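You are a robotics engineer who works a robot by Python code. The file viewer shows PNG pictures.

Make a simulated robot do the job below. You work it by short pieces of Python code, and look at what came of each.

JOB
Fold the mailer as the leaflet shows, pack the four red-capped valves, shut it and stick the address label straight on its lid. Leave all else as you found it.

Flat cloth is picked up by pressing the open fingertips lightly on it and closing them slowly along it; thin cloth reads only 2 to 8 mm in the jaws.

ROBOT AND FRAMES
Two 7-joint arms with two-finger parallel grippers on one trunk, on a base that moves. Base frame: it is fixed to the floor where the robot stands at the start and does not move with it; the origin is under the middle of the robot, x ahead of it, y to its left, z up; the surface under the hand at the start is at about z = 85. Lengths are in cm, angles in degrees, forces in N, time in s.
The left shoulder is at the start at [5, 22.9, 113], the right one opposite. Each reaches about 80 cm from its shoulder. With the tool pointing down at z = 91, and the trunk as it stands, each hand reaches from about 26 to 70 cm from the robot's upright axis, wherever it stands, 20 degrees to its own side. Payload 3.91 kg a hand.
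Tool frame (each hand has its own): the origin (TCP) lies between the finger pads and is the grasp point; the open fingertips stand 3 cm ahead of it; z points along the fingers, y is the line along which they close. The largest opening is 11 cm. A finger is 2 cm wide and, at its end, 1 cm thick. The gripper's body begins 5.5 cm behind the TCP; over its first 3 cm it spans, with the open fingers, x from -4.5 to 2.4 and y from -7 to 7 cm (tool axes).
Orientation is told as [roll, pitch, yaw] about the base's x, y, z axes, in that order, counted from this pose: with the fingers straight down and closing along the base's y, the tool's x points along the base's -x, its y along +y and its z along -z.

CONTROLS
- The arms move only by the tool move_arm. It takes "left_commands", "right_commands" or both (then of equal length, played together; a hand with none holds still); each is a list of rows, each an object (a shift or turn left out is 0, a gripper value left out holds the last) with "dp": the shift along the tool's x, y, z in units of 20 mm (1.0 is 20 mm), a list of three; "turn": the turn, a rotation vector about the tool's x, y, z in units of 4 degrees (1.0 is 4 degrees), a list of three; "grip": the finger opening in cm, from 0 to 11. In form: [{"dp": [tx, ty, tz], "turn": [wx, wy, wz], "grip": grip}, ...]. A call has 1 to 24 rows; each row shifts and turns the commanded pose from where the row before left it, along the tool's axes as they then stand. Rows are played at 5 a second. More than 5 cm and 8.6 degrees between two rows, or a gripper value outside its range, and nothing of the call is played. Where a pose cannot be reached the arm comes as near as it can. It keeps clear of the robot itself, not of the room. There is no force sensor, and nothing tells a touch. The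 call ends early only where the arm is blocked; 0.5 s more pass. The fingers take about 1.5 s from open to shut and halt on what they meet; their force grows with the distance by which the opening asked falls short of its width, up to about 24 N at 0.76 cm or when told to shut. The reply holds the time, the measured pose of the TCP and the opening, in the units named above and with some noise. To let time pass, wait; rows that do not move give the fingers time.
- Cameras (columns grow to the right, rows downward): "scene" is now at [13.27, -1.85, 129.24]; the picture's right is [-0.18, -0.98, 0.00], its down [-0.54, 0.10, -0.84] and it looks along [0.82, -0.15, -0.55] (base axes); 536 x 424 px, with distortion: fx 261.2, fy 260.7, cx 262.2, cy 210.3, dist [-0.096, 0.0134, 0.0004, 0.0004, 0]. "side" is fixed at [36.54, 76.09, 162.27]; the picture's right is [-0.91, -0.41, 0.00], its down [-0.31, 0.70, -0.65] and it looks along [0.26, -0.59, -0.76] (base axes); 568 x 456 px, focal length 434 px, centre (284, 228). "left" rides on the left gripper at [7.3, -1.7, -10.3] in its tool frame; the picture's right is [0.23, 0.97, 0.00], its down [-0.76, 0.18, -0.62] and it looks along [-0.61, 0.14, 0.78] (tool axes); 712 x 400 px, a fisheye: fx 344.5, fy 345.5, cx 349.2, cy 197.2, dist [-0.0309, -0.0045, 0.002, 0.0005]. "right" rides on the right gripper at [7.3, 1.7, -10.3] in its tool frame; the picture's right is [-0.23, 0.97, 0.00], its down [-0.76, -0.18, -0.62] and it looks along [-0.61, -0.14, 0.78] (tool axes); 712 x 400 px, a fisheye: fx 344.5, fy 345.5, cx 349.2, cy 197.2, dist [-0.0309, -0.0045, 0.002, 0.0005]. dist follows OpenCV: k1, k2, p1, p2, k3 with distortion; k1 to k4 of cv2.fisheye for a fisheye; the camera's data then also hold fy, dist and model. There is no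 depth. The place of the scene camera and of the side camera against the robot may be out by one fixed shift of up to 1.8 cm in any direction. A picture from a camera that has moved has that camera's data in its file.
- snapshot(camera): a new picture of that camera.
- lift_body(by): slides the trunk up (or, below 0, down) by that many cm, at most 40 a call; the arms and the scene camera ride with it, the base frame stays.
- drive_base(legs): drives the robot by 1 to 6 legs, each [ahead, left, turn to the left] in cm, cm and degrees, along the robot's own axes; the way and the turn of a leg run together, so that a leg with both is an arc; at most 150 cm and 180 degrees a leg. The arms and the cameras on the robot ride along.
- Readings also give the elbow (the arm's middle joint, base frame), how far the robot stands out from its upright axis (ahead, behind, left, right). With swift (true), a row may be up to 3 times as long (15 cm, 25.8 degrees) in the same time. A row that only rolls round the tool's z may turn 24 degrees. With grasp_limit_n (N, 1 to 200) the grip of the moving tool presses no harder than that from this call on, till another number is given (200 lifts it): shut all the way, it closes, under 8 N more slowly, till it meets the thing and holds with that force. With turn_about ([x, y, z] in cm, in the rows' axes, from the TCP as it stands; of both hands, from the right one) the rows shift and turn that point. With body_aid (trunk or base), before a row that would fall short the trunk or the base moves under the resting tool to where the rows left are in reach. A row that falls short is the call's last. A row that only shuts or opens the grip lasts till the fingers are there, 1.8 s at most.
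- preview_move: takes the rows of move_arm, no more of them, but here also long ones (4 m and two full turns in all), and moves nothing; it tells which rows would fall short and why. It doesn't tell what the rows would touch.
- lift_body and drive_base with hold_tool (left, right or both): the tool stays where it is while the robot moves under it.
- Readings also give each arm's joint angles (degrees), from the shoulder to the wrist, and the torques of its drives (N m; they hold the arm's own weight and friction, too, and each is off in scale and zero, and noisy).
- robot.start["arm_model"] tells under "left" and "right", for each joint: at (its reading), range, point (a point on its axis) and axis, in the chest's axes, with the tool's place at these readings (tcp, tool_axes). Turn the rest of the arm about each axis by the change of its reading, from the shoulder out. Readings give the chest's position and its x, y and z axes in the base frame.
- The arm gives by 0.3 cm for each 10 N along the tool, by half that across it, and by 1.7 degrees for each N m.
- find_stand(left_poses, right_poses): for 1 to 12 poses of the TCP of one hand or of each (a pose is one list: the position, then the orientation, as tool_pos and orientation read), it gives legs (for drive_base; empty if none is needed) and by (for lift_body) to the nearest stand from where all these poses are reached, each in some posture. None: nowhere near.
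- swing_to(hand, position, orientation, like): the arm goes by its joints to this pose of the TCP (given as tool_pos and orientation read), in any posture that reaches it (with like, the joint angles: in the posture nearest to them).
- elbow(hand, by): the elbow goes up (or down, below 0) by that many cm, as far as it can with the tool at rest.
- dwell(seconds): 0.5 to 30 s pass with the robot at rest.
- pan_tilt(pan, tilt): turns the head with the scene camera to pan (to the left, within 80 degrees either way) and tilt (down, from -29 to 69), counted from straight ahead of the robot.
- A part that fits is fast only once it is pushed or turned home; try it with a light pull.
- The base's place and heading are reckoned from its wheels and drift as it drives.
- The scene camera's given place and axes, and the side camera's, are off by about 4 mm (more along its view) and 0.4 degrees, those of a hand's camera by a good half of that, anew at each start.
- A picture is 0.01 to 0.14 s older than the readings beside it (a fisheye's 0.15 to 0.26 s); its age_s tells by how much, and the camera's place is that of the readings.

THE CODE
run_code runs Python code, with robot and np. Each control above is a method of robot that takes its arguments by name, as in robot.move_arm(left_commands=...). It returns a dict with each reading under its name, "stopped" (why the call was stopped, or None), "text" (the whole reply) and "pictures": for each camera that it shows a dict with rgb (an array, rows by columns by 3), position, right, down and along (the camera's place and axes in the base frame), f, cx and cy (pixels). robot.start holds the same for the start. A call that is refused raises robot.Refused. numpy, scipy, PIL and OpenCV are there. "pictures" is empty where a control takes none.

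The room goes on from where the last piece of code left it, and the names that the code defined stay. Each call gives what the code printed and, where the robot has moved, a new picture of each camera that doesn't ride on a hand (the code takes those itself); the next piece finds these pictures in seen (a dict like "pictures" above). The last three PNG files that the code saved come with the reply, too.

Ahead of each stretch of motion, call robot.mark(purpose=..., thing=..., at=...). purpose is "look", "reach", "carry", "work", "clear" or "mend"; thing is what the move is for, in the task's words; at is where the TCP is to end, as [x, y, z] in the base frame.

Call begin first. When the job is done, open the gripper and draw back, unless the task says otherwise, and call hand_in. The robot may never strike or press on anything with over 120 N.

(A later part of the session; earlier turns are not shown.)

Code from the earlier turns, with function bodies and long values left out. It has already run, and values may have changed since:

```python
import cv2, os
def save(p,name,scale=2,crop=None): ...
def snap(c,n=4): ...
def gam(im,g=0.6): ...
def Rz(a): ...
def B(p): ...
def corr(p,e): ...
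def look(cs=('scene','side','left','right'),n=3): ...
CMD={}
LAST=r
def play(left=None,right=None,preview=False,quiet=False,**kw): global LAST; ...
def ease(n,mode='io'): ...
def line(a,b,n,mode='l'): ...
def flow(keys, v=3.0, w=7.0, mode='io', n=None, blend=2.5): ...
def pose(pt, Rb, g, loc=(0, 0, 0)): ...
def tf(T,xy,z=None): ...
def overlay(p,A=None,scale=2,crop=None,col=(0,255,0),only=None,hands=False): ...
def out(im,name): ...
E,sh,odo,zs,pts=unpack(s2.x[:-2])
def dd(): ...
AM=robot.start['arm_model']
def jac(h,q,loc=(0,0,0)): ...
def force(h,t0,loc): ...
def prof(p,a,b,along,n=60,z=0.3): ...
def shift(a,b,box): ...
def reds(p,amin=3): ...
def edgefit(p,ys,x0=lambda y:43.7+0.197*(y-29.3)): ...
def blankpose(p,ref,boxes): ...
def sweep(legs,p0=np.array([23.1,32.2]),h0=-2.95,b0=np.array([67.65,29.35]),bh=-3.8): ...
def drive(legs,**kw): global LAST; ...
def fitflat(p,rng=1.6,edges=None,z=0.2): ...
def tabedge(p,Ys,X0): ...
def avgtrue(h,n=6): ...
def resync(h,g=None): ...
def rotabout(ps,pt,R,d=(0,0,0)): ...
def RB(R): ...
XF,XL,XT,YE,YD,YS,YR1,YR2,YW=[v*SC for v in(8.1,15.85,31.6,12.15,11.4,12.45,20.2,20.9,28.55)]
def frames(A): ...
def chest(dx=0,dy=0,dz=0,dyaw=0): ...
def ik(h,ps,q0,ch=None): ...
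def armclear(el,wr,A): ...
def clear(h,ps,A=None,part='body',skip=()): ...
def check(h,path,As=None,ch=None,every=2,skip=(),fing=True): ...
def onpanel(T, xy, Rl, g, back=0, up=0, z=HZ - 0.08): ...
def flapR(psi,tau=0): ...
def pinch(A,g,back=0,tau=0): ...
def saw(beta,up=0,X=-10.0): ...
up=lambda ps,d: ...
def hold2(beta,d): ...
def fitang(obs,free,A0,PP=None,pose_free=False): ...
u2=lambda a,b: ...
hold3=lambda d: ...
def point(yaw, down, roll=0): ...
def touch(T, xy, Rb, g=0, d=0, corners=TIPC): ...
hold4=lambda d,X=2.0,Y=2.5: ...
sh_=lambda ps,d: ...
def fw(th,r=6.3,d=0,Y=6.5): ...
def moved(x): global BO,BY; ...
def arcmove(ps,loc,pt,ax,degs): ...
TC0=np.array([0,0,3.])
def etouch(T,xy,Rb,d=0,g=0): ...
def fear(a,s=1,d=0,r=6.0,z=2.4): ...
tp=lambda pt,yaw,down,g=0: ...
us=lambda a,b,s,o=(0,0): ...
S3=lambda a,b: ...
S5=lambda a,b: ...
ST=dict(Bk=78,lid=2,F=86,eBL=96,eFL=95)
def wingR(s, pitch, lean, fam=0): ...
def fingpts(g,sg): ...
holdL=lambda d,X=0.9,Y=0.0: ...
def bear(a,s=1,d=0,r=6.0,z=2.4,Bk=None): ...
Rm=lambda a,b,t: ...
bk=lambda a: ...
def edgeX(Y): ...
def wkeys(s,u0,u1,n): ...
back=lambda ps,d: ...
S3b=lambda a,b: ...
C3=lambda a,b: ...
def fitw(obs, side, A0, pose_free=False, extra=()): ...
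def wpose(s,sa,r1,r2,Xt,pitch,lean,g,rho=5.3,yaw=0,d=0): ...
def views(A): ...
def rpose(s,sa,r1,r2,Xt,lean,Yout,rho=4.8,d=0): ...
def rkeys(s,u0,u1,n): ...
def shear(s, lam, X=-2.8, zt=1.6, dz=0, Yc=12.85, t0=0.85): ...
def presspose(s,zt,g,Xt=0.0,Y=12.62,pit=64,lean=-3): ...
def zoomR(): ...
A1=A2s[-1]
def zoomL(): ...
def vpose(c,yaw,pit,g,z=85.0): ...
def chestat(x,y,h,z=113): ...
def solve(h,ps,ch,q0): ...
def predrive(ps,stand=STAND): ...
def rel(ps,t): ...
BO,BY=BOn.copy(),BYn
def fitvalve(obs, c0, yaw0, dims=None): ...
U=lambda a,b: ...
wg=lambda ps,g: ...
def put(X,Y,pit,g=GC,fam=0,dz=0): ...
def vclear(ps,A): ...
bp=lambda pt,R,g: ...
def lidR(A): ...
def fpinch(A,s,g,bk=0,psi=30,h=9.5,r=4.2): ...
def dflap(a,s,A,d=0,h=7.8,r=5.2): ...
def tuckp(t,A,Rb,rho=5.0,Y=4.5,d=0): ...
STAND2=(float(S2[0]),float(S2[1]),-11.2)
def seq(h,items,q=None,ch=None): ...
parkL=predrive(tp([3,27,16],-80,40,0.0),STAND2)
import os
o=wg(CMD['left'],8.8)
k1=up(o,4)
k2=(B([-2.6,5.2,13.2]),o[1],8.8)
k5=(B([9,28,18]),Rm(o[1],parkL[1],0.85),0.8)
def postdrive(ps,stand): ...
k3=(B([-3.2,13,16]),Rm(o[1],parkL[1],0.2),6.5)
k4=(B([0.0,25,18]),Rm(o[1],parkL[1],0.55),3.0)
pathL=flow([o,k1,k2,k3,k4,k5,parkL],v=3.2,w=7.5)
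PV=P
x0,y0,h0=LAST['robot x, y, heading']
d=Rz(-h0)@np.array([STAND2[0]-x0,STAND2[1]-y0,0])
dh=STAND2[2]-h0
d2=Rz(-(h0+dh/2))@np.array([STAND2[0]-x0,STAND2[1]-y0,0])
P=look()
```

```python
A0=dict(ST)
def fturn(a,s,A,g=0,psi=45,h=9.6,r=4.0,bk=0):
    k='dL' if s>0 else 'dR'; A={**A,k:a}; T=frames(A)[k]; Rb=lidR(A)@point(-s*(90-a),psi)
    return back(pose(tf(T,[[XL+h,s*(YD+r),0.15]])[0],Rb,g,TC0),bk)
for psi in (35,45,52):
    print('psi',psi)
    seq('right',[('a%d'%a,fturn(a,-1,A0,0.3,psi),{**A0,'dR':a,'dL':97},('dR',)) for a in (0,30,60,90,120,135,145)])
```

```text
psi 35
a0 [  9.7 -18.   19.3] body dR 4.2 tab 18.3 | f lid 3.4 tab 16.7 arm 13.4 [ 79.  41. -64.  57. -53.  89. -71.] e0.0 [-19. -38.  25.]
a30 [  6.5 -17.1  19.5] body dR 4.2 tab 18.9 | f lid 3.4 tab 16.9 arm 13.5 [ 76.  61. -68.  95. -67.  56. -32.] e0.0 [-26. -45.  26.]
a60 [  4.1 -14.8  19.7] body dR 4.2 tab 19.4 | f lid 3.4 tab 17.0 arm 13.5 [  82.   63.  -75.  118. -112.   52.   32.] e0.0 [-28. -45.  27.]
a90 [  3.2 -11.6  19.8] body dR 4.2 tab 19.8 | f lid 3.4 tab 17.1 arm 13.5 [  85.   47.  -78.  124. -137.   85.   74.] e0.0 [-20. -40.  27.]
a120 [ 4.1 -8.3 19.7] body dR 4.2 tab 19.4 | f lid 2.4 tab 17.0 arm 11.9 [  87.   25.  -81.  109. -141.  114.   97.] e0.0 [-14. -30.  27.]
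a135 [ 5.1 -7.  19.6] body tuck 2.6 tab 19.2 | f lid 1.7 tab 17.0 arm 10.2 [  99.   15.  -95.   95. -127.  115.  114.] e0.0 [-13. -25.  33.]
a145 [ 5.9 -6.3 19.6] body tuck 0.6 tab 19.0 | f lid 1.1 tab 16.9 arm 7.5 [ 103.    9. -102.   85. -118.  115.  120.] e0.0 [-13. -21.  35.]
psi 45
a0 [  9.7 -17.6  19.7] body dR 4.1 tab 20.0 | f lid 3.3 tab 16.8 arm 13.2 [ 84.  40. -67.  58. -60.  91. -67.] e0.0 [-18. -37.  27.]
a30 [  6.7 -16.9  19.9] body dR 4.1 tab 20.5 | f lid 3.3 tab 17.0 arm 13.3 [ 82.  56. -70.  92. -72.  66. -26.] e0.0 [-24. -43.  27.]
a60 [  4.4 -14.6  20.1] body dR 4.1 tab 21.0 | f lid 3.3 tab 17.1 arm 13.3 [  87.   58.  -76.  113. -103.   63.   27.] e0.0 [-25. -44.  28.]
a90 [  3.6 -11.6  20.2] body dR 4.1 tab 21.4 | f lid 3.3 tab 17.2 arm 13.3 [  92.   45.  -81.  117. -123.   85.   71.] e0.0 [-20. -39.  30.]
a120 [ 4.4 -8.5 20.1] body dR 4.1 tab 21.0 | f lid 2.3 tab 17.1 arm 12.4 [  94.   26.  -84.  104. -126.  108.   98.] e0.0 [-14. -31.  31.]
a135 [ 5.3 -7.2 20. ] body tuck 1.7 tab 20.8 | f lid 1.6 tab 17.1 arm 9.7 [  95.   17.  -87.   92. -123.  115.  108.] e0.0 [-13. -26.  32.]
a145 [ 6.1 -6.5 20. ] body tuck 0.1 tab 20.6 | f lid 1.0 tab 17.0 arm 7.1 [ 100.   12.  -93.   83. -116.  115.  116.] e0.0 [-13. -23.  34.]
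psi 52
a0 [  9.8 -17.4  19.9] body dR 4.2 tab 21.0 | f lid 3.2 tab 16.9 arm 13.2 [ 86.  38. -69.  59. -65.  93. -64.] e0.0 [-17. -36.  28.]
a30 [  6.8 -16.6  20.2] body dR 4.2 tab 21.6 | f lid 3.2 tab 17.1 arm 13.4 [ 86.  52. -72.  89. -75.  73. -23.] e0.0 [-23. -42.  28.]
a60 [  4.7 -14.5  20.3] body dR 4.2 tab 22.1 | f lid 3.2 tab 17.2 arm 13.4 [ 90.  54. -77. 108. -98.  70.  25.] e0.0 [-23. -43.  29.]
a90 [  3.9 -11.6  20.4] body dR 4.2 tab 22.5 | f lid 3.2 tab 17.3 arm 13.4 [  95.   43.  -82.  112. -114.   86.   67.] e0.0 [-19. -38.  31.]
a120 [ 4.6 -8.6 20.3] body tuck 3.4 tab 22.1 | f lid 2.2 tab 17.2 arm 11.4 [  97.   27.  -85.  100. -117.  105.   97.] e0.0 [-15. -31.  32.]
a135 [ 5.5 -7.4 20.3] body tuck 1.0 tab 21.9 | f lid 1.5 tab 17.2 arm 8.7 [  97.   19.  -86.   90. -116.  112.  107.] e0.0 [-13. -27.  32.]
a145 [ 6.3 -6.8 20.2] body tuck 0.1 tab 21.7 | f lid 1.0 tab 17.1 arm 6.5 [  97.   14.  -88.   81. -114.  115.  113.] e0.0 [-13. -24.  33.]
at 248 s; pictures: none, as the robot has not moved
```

```python
for psi,h,r_ in ((25,8.5,4.4),(32,8.8,4.4),(38,9,4.6)):
    print('psi',psi)
    seq('right',[('a%d'%a,fturn(a,-1,A0,0.3,psi,h,r_),{**A0,'dR':a,'dL':97},('dR',)) for a in (0,45,90,120,135,143)])
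    pth=[fturn(0,-1,A0,3,psi,h,r_,4)]+[fturn(a,-1,A0,0.3,psi,h,r_) for a in list(range(0,141,10))+[143,146]]
    play(right=pth,preview=True)
print(np.array(AM['right']['range']))
```

```text
psi 25
a0 [  9.6 -18.6  17.7] body dR 4.4 tab 15.5 | f lid 4.0 tab 15.5 arm 13.8 [ 74.  42. -62.  55. -45.  87. -76.] e0.0 [-20. -38.  23.]
a45 [  4.6 -16.6  18.1] body dR 4.4 tab 16.4 | f lid 4.0 tab 15.8 arm 13.8 [ 74.  70. -74. 112. -86.  31.  -7.] e0.0 [-31. -47.  26.]
a90 [  2.4 -11.6  18.3] body dR 4.4 tab 17.1 | f lid 4.0 tab 15.9 arm 13.8 [  72.   48.  -73.  130. -156.   86.   76.] e0.0 [-22. -40.  23.]
a120 [ 3.4 -8.  18.2] body dR 4.4 tab 16.7 | f lid 2.9 tab 15.9 arm 11.9 [  89.   24.  -91.  112. -149.  115.  104.] e0.0 [-14. -29.  28.]
a135 [ 4.5 -6.5 18.1] body lid 3.6 tab 16.4 | f lid 2.0 tab 15.8 arm 8.2 [ 101.   11. -106.   98. -129.  115.  121.] e0.0 [-13. -23.  34.]
a143 [ 5.2 -5.9 18.1] body lid 1.9 tab 16.3 | f lid 1.5 tab 15.7 arm 5.4 [ 104.    5. -111.   88. -121.  115.  125.] e0.0 [-13. -20.  36.]
every row is in reach
psi 32
a0 [  9.6 -18.5  18.4] body dR 4.2 tab 17.0 | f lid 3.9 tab 15.9 arm 13.5 [ 77.  42. -64.  57. -51.  88. -73.] e0.0 [-19. -38.  24.]
a45 [  4.7 -16.5  18.7] body dR 4.2 tab 17.9 | f lid 3.9 tab 16.1 arm 13.5 [ 77.  67. -73. 110. -87.  42.  -4.] e0.0 [-29. -46.  26.]
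a90 [  2.7 -11.6  18.9] body dR 4.2 tab 18.5 | f lid 3.9 tab 16.3 arm 13.5 [  81.   47.  -77.  127. -143.   86.   76.] e0.0 [-21. -40.  26.]
a120 [ 3.6 -8.1 18.8] body dR 4.2 tab 18.2 | f lid 2.8 tab 16.2 arm 11.8 [  86.   24.  -84.  111. -144.  115.   99.] e0.0 [-14. -30.  27.]
a135 [ 4.7 -6.7 18.7] body lid 3.1 tab 17.9 | f lid 2.0 tab 16.1 arm 9.2 [  99.   14.  -99.   96. -127.  115.  117.] e0.0 [-13. -24.  33.]
a143 [ 5.4 -6.  18.7] body lid 1.5 tab 17.7 | f lid 1.5 tab 16.1 arm 6.8 [ 102.    8. -104.   88. -120.  115.  122.] e0.0 [-13. -21.  35.]
every row is in reach
psi 38
a0 [  9.7 -18.5  18.8] body dR 4.3 tab 18.2 | f lid 4.0 tab 16.1 arm 13.5 [ 80.  41. -65.  57. -55.  90. -71.] e0.0 [-19. -38.  25.]
a45 [  4.7 -16.5  19.2] body dR 4.3 tab 19.1 | f lid 4.0 tab 16.4 arm 13.6 [ 80.  64. -73. 108. -87.  50.  -2.] e0.0 [-28. -46.  27.]
a90 [  2.7 -11.6  19.3] body dR 4.3 tab 19.7 | f lid 4.0 tab 16.6 arm 13.6 [  86.   47.  -79.  123. -134.   86.   74.] e0.0 [-20. -40.  28.]
a120 [ 3.6 -8.1 19.3] body dR 4.3 tab 19.4 | f lid 2.9 tab 16.5 arm 12.0 [  88.   25.  -82.  108. -137.  113.   99.] e0.0 [-14. -30.  28.]
a135 [ 4.7 -6.6 19.2] body tuck 2.7 tab 19.1 | f lid 2.1 tab 16.4 arm 10.4 [  97.   16.  -94.   95. -125.  115.  113.] e0.0 [-13. -25.  33.]
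a143 [ 5.4 -6.  19.1] body lid 1.2 tab 18.9 | f lid 1.5 tab 16.4 arm 8.2 [ 101.   10.  -99.   87. -119.  115.  119.] e0.0 [-13. -22.  34.]
every row is in reach
[[ -66.  170.]
 [ -23.  147.]
 [-147.  147.]
 [   2.  144.]
 [-164.  164.]
 [-115.  115.]
 [-172.  172.]]
at 248 s; pictures: scene, side
```

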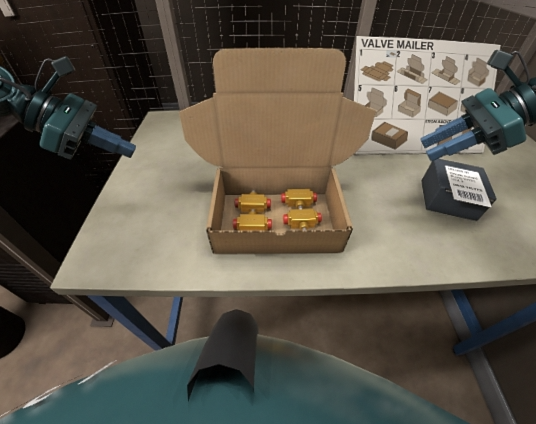

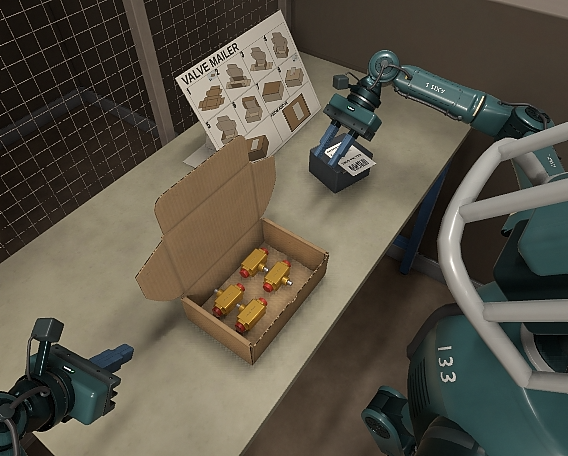

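```python
FP=dict(psi=36,h=8.8,r=4.0)
pinR=fturn(0,-1,A0,3.0,**FP); preR=back(pinR,5.0)
pR=flow([CMD['right'],back(pinR,7.0),preR,wg(pinR,2.4)],v=2.4,w=6,n=12)
l0=dflap(0,1,A0,-1.6); l1=back(dflap(0,1,A0,-2.5),4.5)
pL=flow([CMD['left'],l1,l0],v=2.4,w=6,n=12)
print('R'); check('right',pR,A0,every=1); print('L'); check('left',pL,A0,every=1)
play(left=pL,right=pR,preview=True)
print('flap push'); seq('left',[('a%d'%a,dflap(a,1,A0),{**A0,'dL':a},('dL',)) for a in (0,30,60,90,120,143)])
```

```text
R
0 [  2.  -28.1  19.3] body dR 13.8 tab 19.6 | fing dR 8.5 tab 16.5 | arm 23.6 q [ 74.  67. -63.  82. -54.  82. -66.] e0.0 el [-30. -46.  26.]
1 [  2.9 -27.6  19.6] body dR 13.2 tab 19.8 | fing dR 7.6 tab 16.9 | arm 23.0 q [ 75.  64. -63.  79. -54.  84. -66.] e0.0 el [-28. -46.  26.]
2 [  4.3 -26.8  20.2] body dR 12.5 tab 20.2 | fing dR 6.2 tab 17.5 | arm 22.2 q [ 77.  60. -63.  74. -54.  87. -67.] e0.0 el [-26. -45.  26.]
3 [  5.8 -26.   20.9] body dR 11.8 tab 20.6 | fing dR 4.9 tab 18.1 | arm 21.4 q [ 79.  56. -63.  68. -54.  90. -69.] e0.0 el [-24. -43.  26.]
4 [  7.2 -25.2  21.5] body dR 11.3 tab 21.0 | fing dR 3.8 tab 18.7 | arm 20.8 q [ 81.  51. -63.  62. -54.  93. -70.] e0.0 el [-22. -42.  26.]
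5 [  8.5 -24.3  22. ] body dR 10.9 tab 21.3 | fing dR 2.9 tab 19.2 | arm 20.1 q [ 82.  47. -63.  55. -54.  95. -72.] e0.0 el [-21. -40.  27.]
6 [  9.4 -23.3  22. ] body dR 10.1 tab 21.2 | fing dR 2.1 tab 19.2 | arm 19.0 q [ 83.  44. -64.  51. -54.  97. -73.] e0.0 el [-19. -39.  27.]
7 [  9.8 -22.1  21.5] body dR 8.8 tab 20.6 | fing dR 1.6 tab 18.7 | arm 17.7 q [ 83.  42. -64.  51. -54.  96. -73.] e0.0 el [-19. -38.  27.]
8 [  9.8 -20.7  20.5] body dR 7.2 tab 19.7 | fing dR 1.3 tab 17.8 | arm 16.2 q [ 81.  42. -64.  53. -54.  94. -72.] e0.0 el [-19. -38.  26.]
9 [  9.7 -19.3  19.5] body dR 5.4 tab 18.7 | fing dR 1.3 tab 16.8 | arm 14.6 q [ 80.  42. -64.  56. -54.  91. -72.] e0.0 el [-19. -38.  25.]
10 [  9.7 -18.4  18.9] body dR 4.3 tab 18.0 | fing dR 1.2 tab 16.1 | arm 13.6 q [ 79.  42. -64.  57. -54.  90. -71.] e0.0 el [-19. -38.  25.]
11 [  9.6 -18.   18.5] body dR 3.8 tab 17.7 | fing dR 1.2 tab 15.8 | arm 13.0 q [ 79.  41. -64.  58. -54.  89. -71.] e0.0 el [-19. -38.  25.]
L
0 [ 3.3 29.  18. ] body dL 14.4 tab 18.0 | fing dL 9.0 tab 15.4 | arm 23.8 q [ 72.  62. -62.  89. -57.  72. -59.] e0.0 el [-27.  54.  25.]
1 [ 4.1 28.4 18.1] body dL 13.8 tab 18.0 | fing dL 8.1 tab 15.5 | arm 23.2 q [ 72.  60. -62.  87. -56.  73. -59.] e0.0 el [-26.  53.  24.]
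2 [ 5.5 27.6 18.3] body dL 12.9 tab 17.9 | fing dL 6.8 tab 15.7 | arm 22.3 q [ 72.  57. -62.  83. -56.  73. -61.] e0.0 el [-25.  52.  24.]
3 [ 6.8 26.8 18.4] body dL 12.1 tab 17.9 | fing dL 5.6 tab 15.9 | arm 21.4 q [ 72.  54. -62.  80. -55.  73. -62.] e0.0 el [-24.  51.  24.]
4 [ 8.2 25.9 18.6] body dL 11.2 tab 17.8 | fing dL 4.5 tab 16.1 | arm 20.6 q [ 73.  51. -61.  76. -54.  74. -64.] e0.0 el [-22.  50.  24.]
5 [ 9.5 25.1 18.7] body dL 10.4 tab 17.8 | fing dL 3.5 tab 16.3 | arm 19.8 q [ 73.  48. -61.  71. -54.  75. -66.] e0.0 el [-21.  49.  23.]
6 [10.8 24.2 18.8] body dL 9.6 tab 17.7 | fing dL 2.6 tab 16.5 | arm 19.0 q [ 74.  45. -61.  67. -53.  75. -68.] e0.0 el [-20.  48.  23.]
7 [11.6 23.2 18.7] body dL 8.6 tab 17.4 | fing dL 2.1 tab 16.4 | arm 18.1 q [ 74.  42. -61.  64. -53.  75. -69.] e0.0 el [-19.  47.  23.]
8 [12.1 22.  18.3] body dL 7.3 tab 16.9 | fing dL 1.9 tab 16.0 | arm 16.9 q [ 74.  41. -61.  63. -53.  74. -69.] e0.0 el [-19.  46.  23.]
9 [12.1 20.7 17.7] body dL 5.9 tab 16.3 | fing dL 1.5 tab 15.4 | arm 15.5 q [ 73.  40. -61.  64. -53.  73. -69.] e0.0 el [-18.  46.  22.]
10 [12.  19.8 17.2] body dL 4.9 tab 15.8 | fing dL 1.0 tab 14.9 | arm 14.5 q [ 72.  39. -62.  65. -54.  71. -68.] e0.0 el [-18.  45.  22.]
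11 [11.9 19.4 17. ] body dL 4.5 tab 15.6 | fing dL 0.9 tab 14.7 | arm 14.0 q [ 72.  39. -62.  65. -54.  71. -68.] e0.0 el [-18.  45.  22.]
every row is in reach
flap push
a0 [10.3 19.4 17.1] body dL 4.6 tab 15.7 | f lid 4.6 tab 14.8 arm 14.0 [ 71.  42. -62.  71. -54.  69. -66.] e0.0 [-19.  47.  22.]
a30 [ 7.5 19.3 17.3] body dL 5.3 tab 16.0 | f lid 4.9 tab 15.0 arm 14.7 [ 69.  49. -62.  84. -56.  61. -58.] e0.0 [-22.  49.  22.]
a60 [ 4.7 17.7 17.5] body dL 6.0 tab 16.2 | f lid 4.6 tab 15.2 arm 15.5 [ 69.  55. -65. 100. -64.  47. -42.] e0.0 [-24.  52.  23.]
a90 [ 3.  14.9 17.6] body dL 6.7 tab 16.4 | f lid 4.3 tab 15.3 arm 16.1 [ 73.  57. -72. 111. -83.  37. -17.] e0.0 [-24.  52.  24.]
a120 [ 3.  11.7 17.6] body dL 7.1 tab 16.5 | f lid 3.9 tab 15.3 arm 16.5 [  75.   52.  -75.  116. -109.   37.   14.] e0.0 [-22.  50.  24.]
a143 [ 3.9  9.8 17.6] body dL 6.3 tab 16.4 | f lid 2.8 tab 15.2 arm 16.0 [  74.   47.  -74.  116. -123.   42.   28.] e0.0 [-21.  49.  23.]
at 248 s; pictures: scene, side
```

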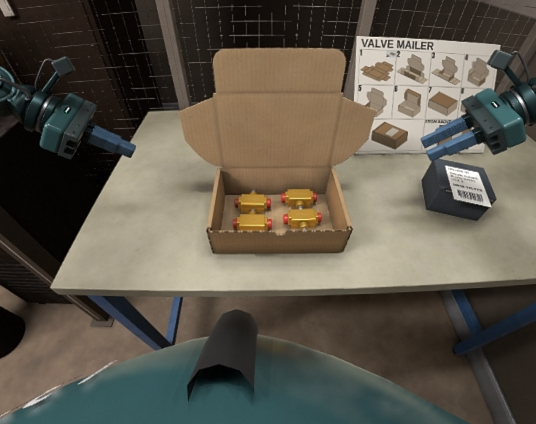

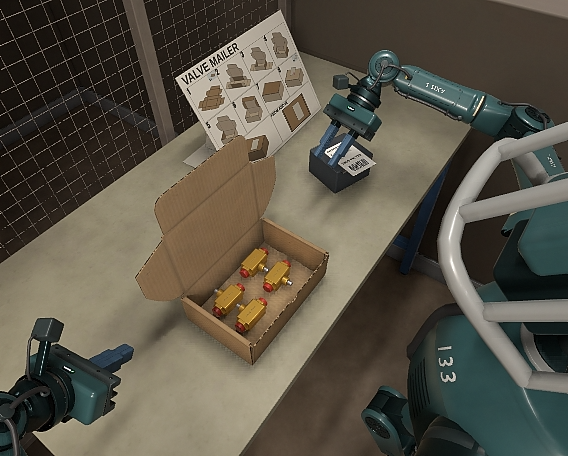

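```python
robot.mark(purpose='reach',thing='dust flaps of the mailer lid',at=list(map(float,pinR[0])))
r=play(left=pL,right=pR)
P=look(); dd()
out(overlay(P['right'],A0,1.5),'a.png'); out(overlay(P['side'],A0,3,(100,110,400,400)),'b.png'); out(overlay(P['left'],A0,1.5),'c.png')
```

```text
t 252.3 stopped None chest z 113.05
  left box [11.99 19.3  16.93] err [ 0.08 -0.06 -0.06] rot err [-0.09 -0.1   0.08] gap 0.0 q [ 72.  38. -60.  65. -55.  71. -67.] elb [-18.  45.  21.]
  right box [  9.85 -18.06  18.54] err [ 0.2  -0.11 -0.  ] rot err [ 0.03  0.12 -0.24] gap 2.43 q [ 79.  41. -63.  56. -55.  90. -70.] elb [-19. -37.  24.]
left defl [ 0.01 -0.06 -0.17] [-0.17 -0.03  0.07] tq [13.77, 1.37, 5.41, 2.22, 0.77, -0.42, -0.07]
right defl [ 0.29 -0.15 -0.05] [-0.14 -0.17 -0.15] tq [15.8, 0.35, 4.87, 1.61, 0.74, -0.06, -0.2]
at 252 s; pictures: scene, side, a.png, b.png, c.png
```

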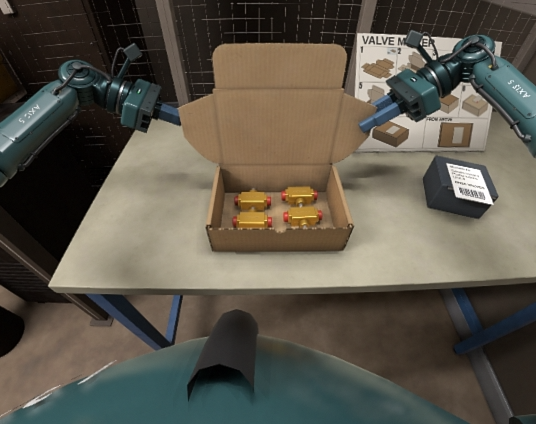

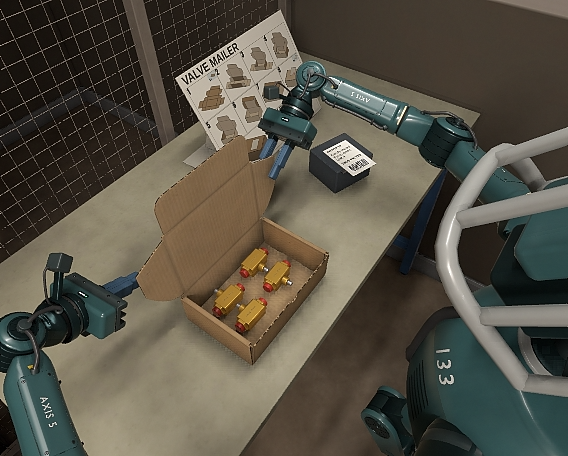

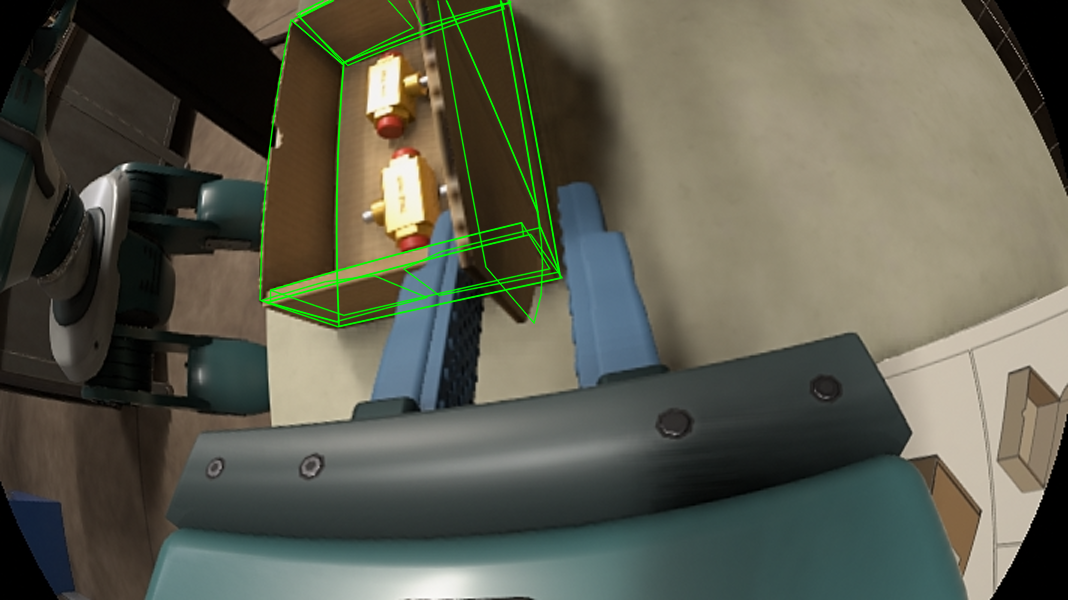

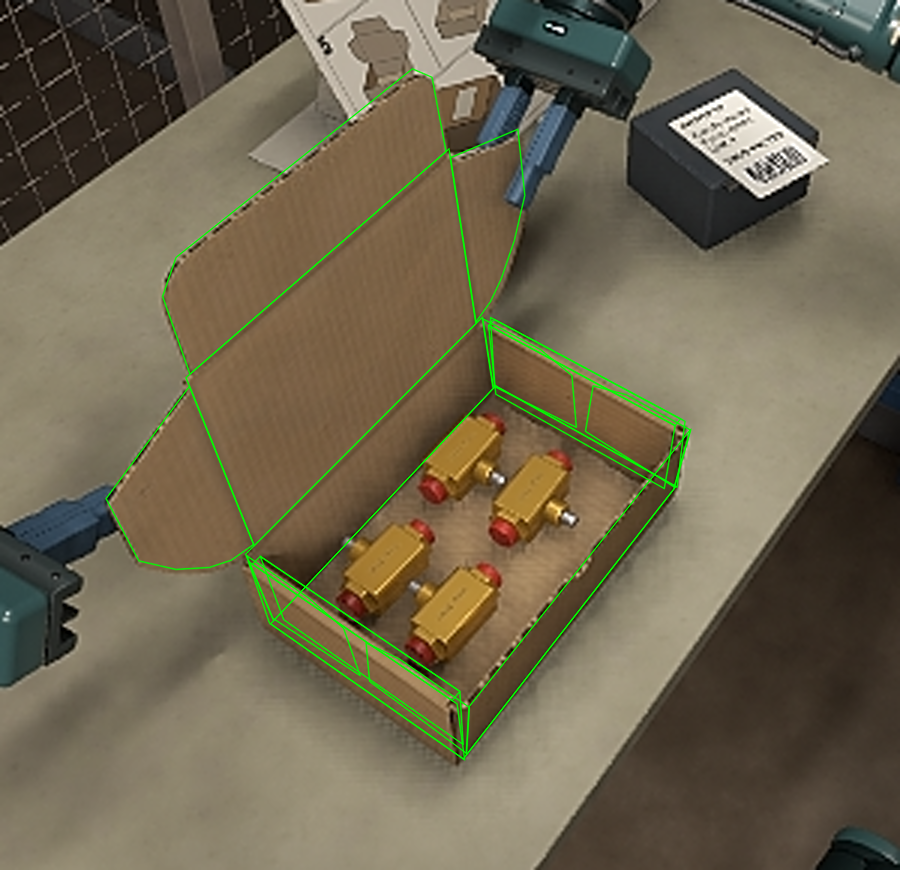

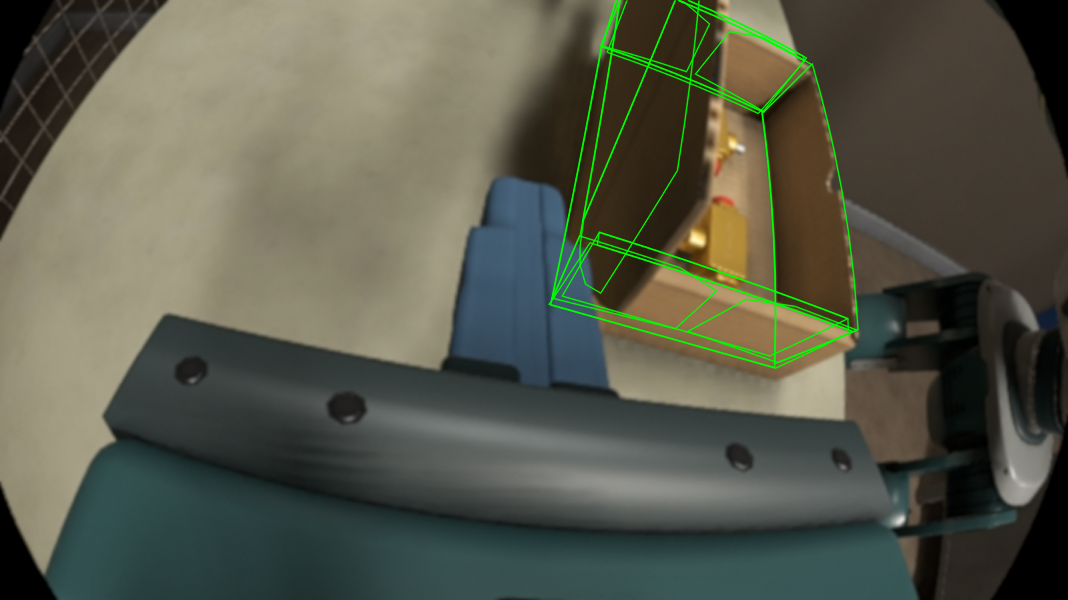

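```python
out(gam(cv2.resize(P['right']['rgb'][0:240,160:400],None,fx=4,fy=4,interpolation=cv2.INTER_CUBIC)),'a.png')
out(gam(cv2.resize(P['left']['rgb'][0:270,340:600],None,fx=4,fy=4,interpolation=cv2.INTER_CUBIC)),'b.png')
save(P['scene'],'c.png',5,(170,35,390,260))
```

```text
at 252 s; pictures: a.png, b.png, c.png
```

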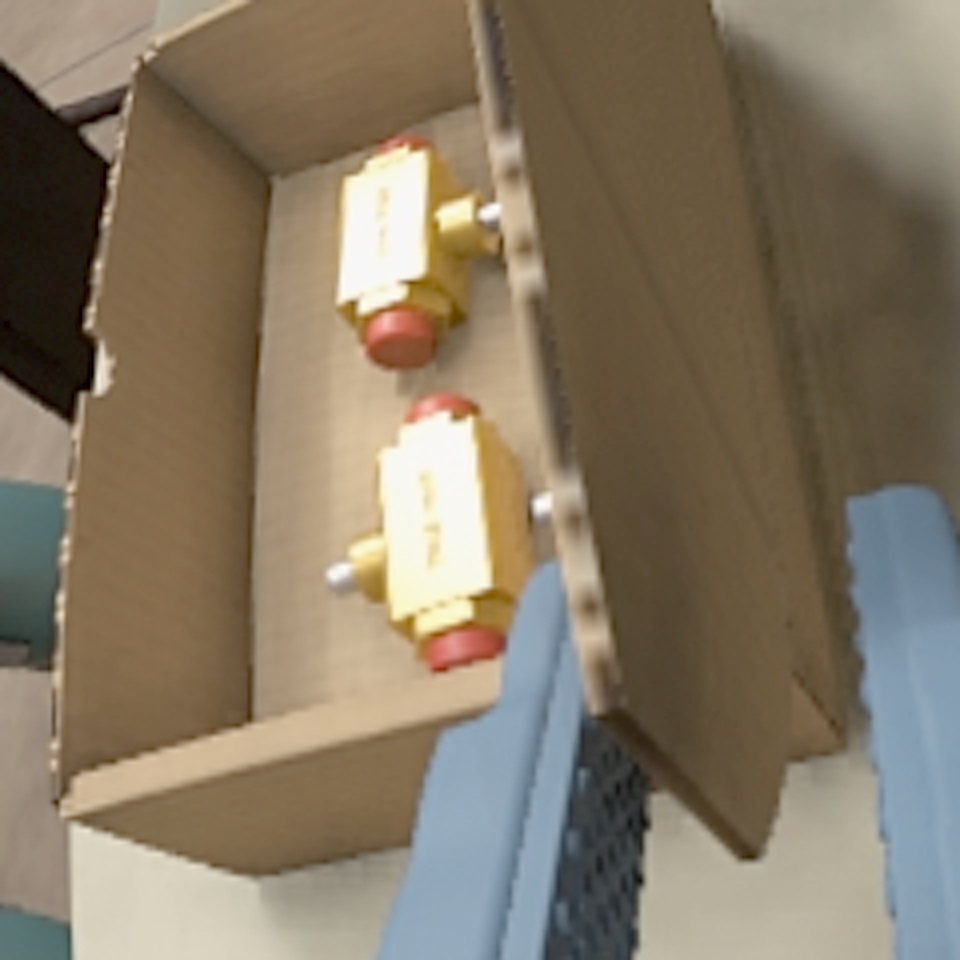

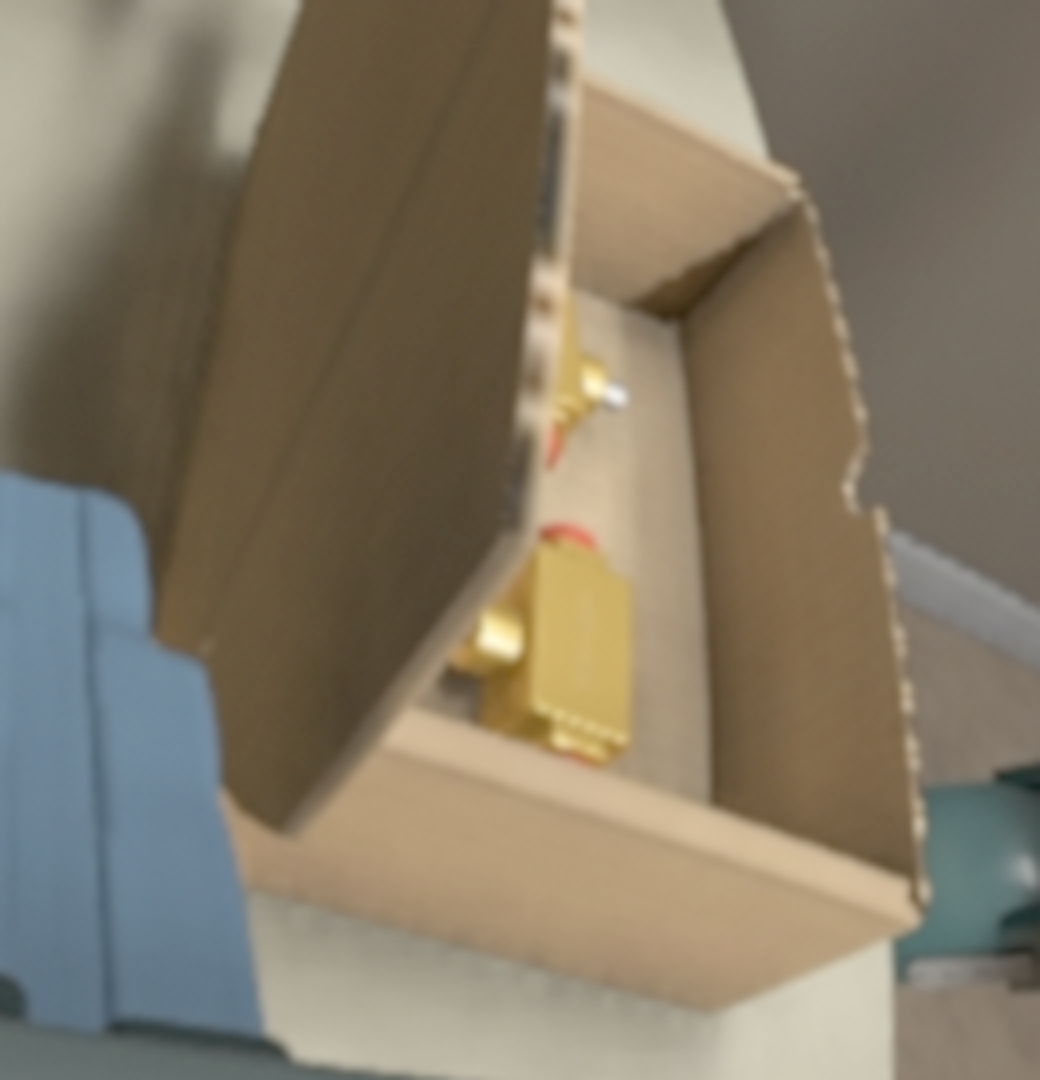

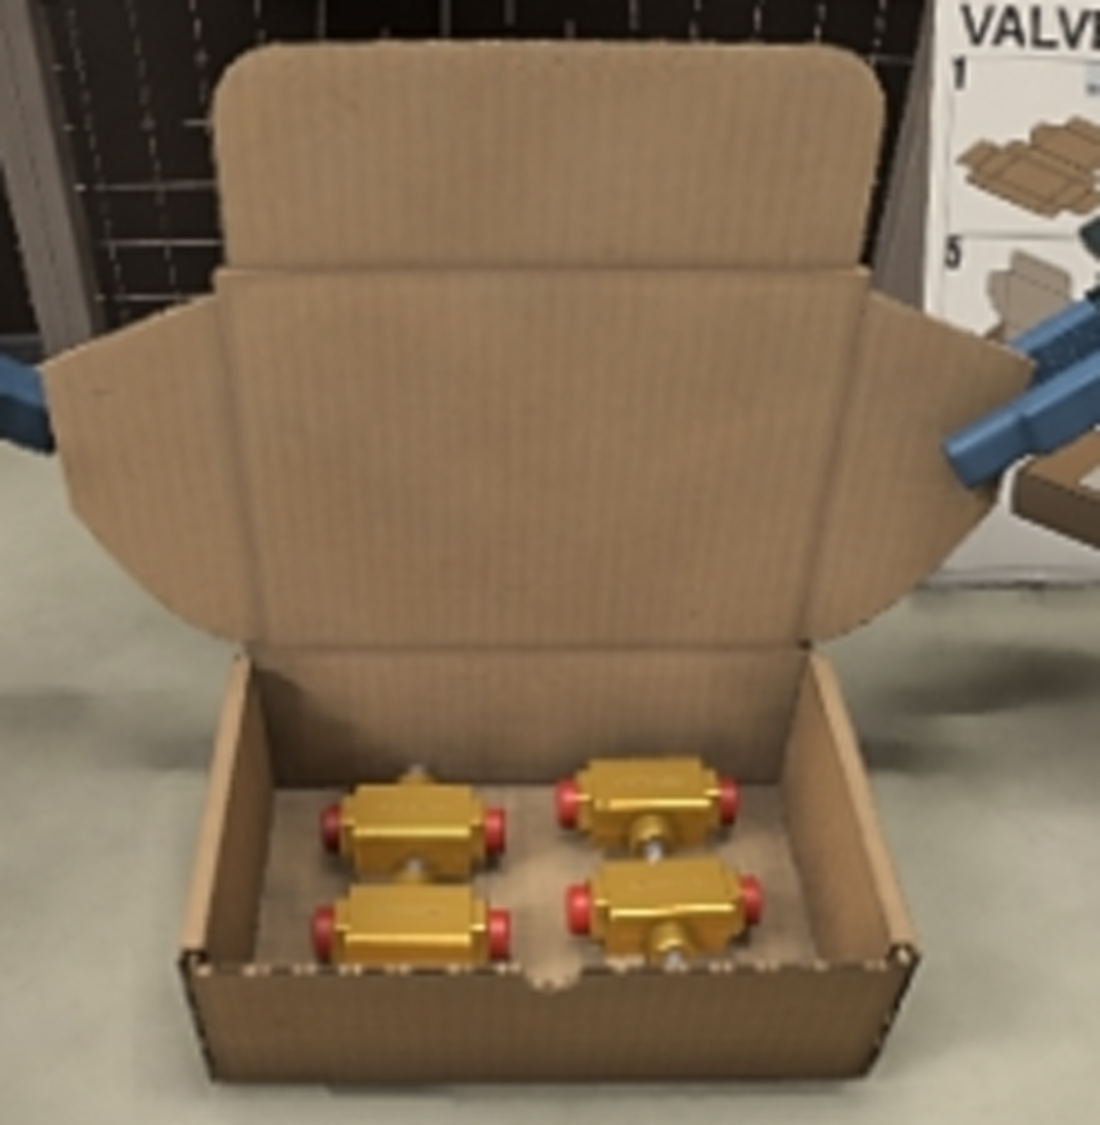

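```python
oR=lambda a,b:us(a,b,4,(160,0)); oL=lambda a,b:us(a,b,4,(340,0)); oS=lambda a,b:us(a,b,5,(170,35))
obs=[('right','dR',(28.91,-18.5),oR(606,712)),('right','dR',(23.05,-18.5),oR(752,856)),('right','sR',(-8.29,-20.5,0.05),oR(62,820)),('right','sR',(-8.29,-12.45,0.05),oR(262,876)),('right','sR',(8.29,-12.45,0.05),oR(842,750)),
('left','dL',(28.91,18.5),oL(522,540)),('left','dL',(23.05,18.5),oL(292,830)),('left','sL',(-8.29,20.5,0.05),oL(920,922)),('left','sL',(-8.29,12.45,0.05),oL(716,1012))]
Af,x=fitang(obs,['lid'],A0,pose_free=True)
obs2=[('scene','dL',(28.91,18.5),oS(42,368)),('scene','dR',(28.91,-18.5),oS(1033,368)),('scene','lid',(31.95,11.52),oS(215,270)),('scene','lid',(31.95,-11.52),oS(868,268)),('scene','sL',(-8.29,12.45,0.05),oS(213,1081)),('scene','sR',(-8.29,-12.45,0.05),oS(868,1075))]
fitang(obs2,['lid'],A0,pose_free=True)
Af,x=fitang(obs+obs2,['lid'],A0,pose_free=True)
```

```text
{'lid': 0.6, 'dx': -0.4, 'dy': 0.1, 'dyaw': 0.4} res [-0.4 -3.6 -0.1 -1.6 -1.2 -2.2 -2.2 -0.   0.7 -1.8  0.5 -8.5 -0.3 -4.1  2.6 -6.1  0.9 -4.2]
{'lid': 1.6, 'dx': 0.1, 'dy': 0.2, 'dyaw': 0.0} res [-0.8 -1.5  0.7 -2.3  0.   0.4  0.1  0.4  0.2  0.2 -0.2  0.1]
{'lid': 0.7, 'dx': -0.4, 'dy': 0.2, 'dyaw': 0.4} res [-0.4 -4.4  0.1 -2.2 -1.  -2.6 -2.  -0.3  0.9 -2.1  0.5 -7.9 -0.7 -3.7  2.4 -5.9  0.6 -4.  -1.3 -0.4  1.  -1.8 -0.2  1.3  0.3  1.   0.4  2.7  0.8
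  1.9]
at 252 s; pictures: none, as the robot has not moved
```

```python
moved([-0.25,0.2,0.25]); A0={**ST,'lid':0.9}
OFR=np.array([-0.2,0.1,0])   # standing offset of the right arm
sh=lambda ps,d:(ps[0]+Rz(BY)@np.array(d,float),ps[1],ps[2])
pinR=sh(fturn(0,-1,A0,0,**FP),OFR)
robot.mark(purpose='reach',thing='right dust flap (hold the lid)',at=list(map(float,pinR[0])))
play(right=line(CMD['right'],wg(pinR,0),2)+[wg(pinR,0)]*2)
ang=143*ease(15,'io')
pl=[dflap(0,1,A0,-0.5)]+[dflap(a,1,A0) for a in ang]
robot.mark(purpose='work',thing='left dust flap',at=list(map(float,pl[-1][0])))
r=play(left=pl); dd()
P=look(); A1={**A0,'dL':143}
out(overlay(P['scene'],A1,4,(150,30,400,260),only=['lid','dL','dR','tuck']),'a.png'); out(overlay(P['side'],A1,3,(100,110,400,400),only=['lid','dL','dR','tuck']),'b.png'); out(overlay(P['left'],A1,1.5,only=['lid','dL','dR','tuck']),'c.png')
```

```text
box [60.79 33.24 85.  ] -10.95 inside 15.809475025887437
t 253.1 stopped None chest z 113.05
  left box [12.31 19.01 16.95] err [ 0.06 -0.1  -0.04] rot err [-0.09 -0.15  0.17] gap 0.0 q [ 72.  38. -60.  65. -55.  71. -67.] elb [-18.  45.  21.]
  right box [  9.55 -17.99  18.64] err [ 0.23 -0.14  0.09] rot err [-0.21  0.43  0.05] gap 0.22 q [ 79.  41. -63.  58. -55.  89. -70.] elb [-19. -38.  24.]
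t 256.6 stopped None chest z 113.15
  left box [ 3.66 10.19 17.67] err [-0.11  0.38  0.14] rot err [0.22 0.06 0.72] gap 0.0 q [  74.   48.  -73.  117. -123.   44.   30.] elb [-21.  49.  23.]
  right box [  9.58 -18.    18.66] err [ 0.26 -0.15  0.11] rot err [-0.21  0.37 -0.13] gap 0.22 q [ 79.  41. -63.  58. -55.  89. -70.] elb [-19. -38.  24.]
left defl [-0.04  0.31  0.05] [ 0.01 -0.05  0.69] tq [9.74, -3.21, 6.0, 2.43, 0.04, -1.69, -0.09]
right defl [ 0.28 -0.04  0.06] [-0.35  0.14 -0.13] tq [13.9, -0.18, 4.25, 2.89, 0.9, -0.19, -0.3]
Traceback (most recent call last):
  File "code147", line 11, in <module>
    P=look(); A1={**A0,'dL':143}
  File "code9", line 10, in look
    for c in cs: P[c]=fix(snap(c,n),c)
                      ~~~^^^^^^^^^^^^^
  File "code9", line 7, in fix
    if c in('scene','side'): q['position']=q['position']+sh
                                           ~~~~~~~~~~~~~^~~
TypeError: unsupported operand type(s) for +: 'float' and 'function'
at 257 s; pictures: scene, side
```

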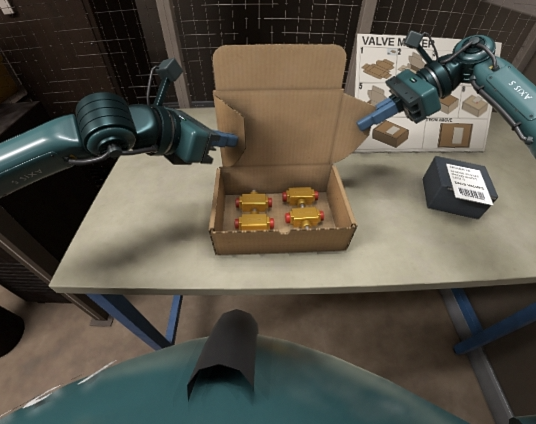

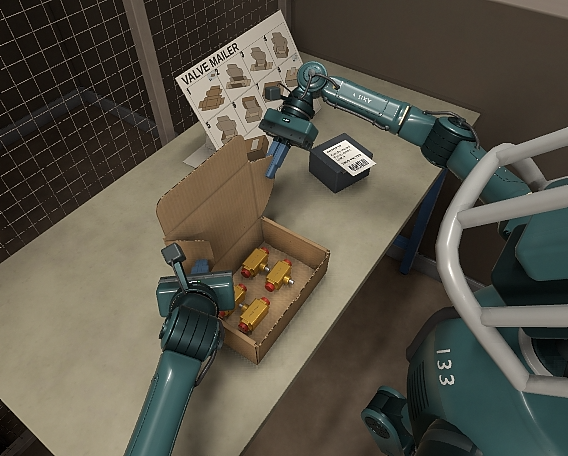

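```python
shf=sh
sh=P['side']['position']-np.array(seen['side']['position']); print(sh, PV['side']['position']-np.array(seen['side']['position']))
P=look(); A1={**A0,'dL':143}
out(overlay(P['scene'],A1,4,(150,30,400,260)),'a.png'); out(overlay(P['side'],A1,3,(100,110,400,400)),'b.png'); out(overlay(P['left'],A1,1.5,only=['lid','dL','dR','tuck']),'c.png')
```

```text
[-0.17 -0.92  1.04] [-0.17 -0.92  1.04]
at 257 s; pictures: a.png, b.png, c.png
```

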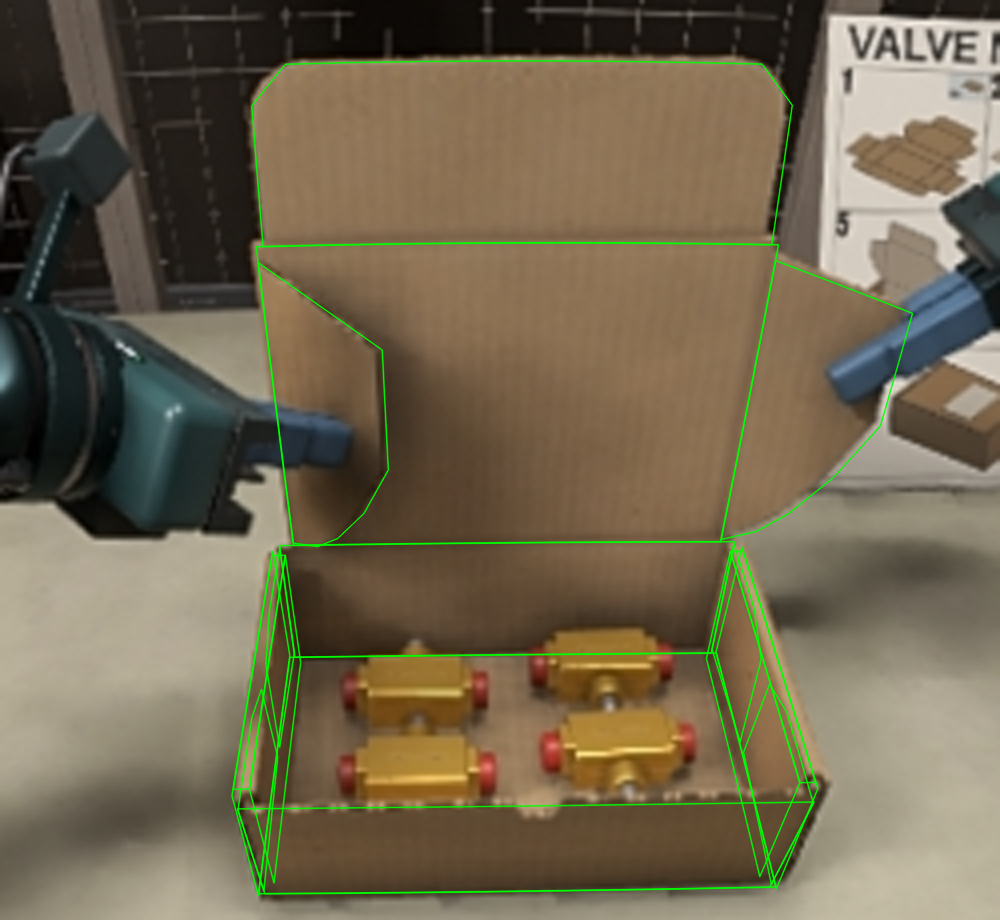

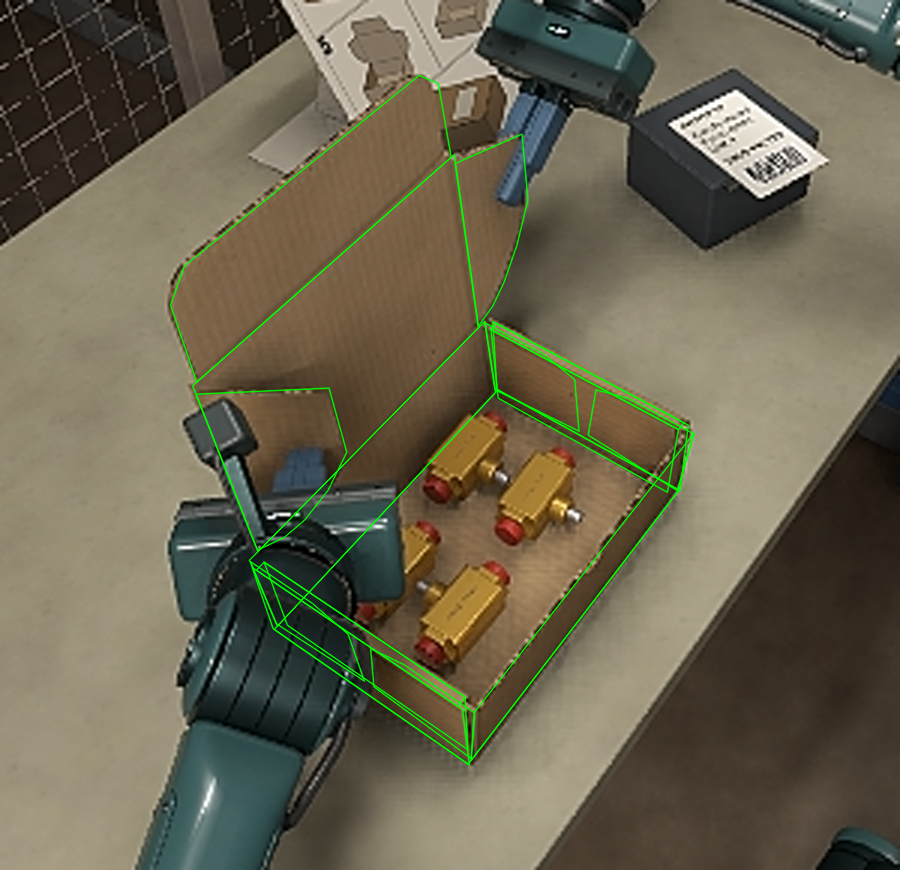

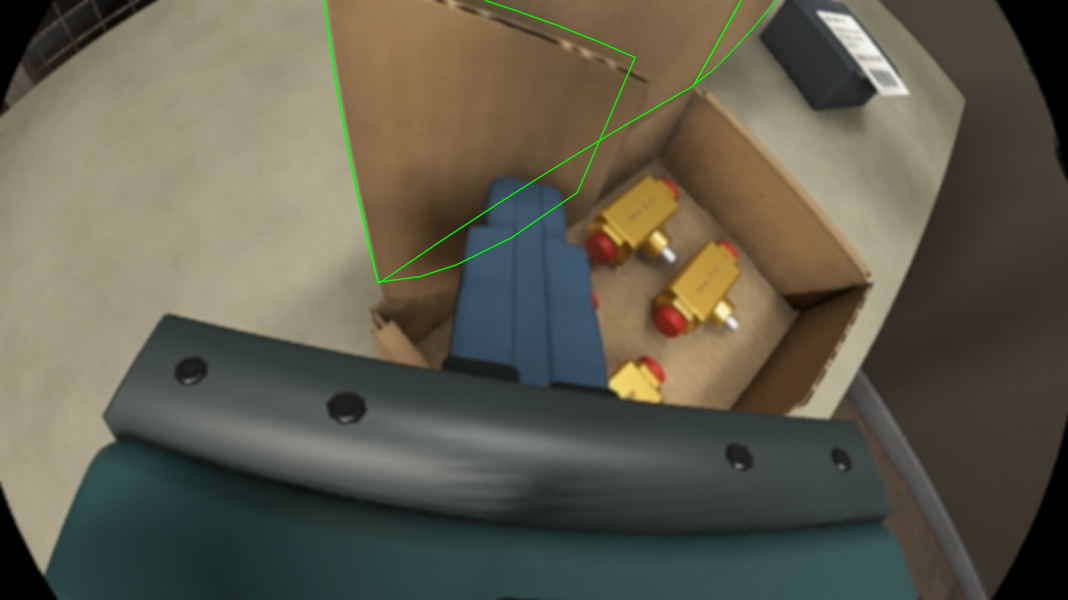

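```python
raw=snap('side',1)
sh=PV['side']['position']-corr(raw,E['side'])['position']; print(sh,E)
P=look()
out(gam(cv2.resize(P['left']['rgb'][0:290,200:600],None,fx=3,fy=3,interpolation=cv2.INTER_CUBIC)),'b.png')
save(P['scene'],'c.png',5,(170,35,390,260)); save(P['side'],'a.png',5,(140,120,350,380))
```

```text
[-0.17 -0.92  1.04] {'left': array([ 0.12,  0.07,  0.26, -0.54,  0.02,  0.08]), 'right': array([ 0.15, -0.11, -0.26, -0.17, -0.13,  0.21]), 'scene': array([ 0.14,  0.13, -0.4 ,  0.09, -0.25,  0.22]), 'side': array([-0.16, -0.07, -0.13,  0.02, -0.22,  0.05])}
at 257 s; pictures: b.png, c.png, a.png
```

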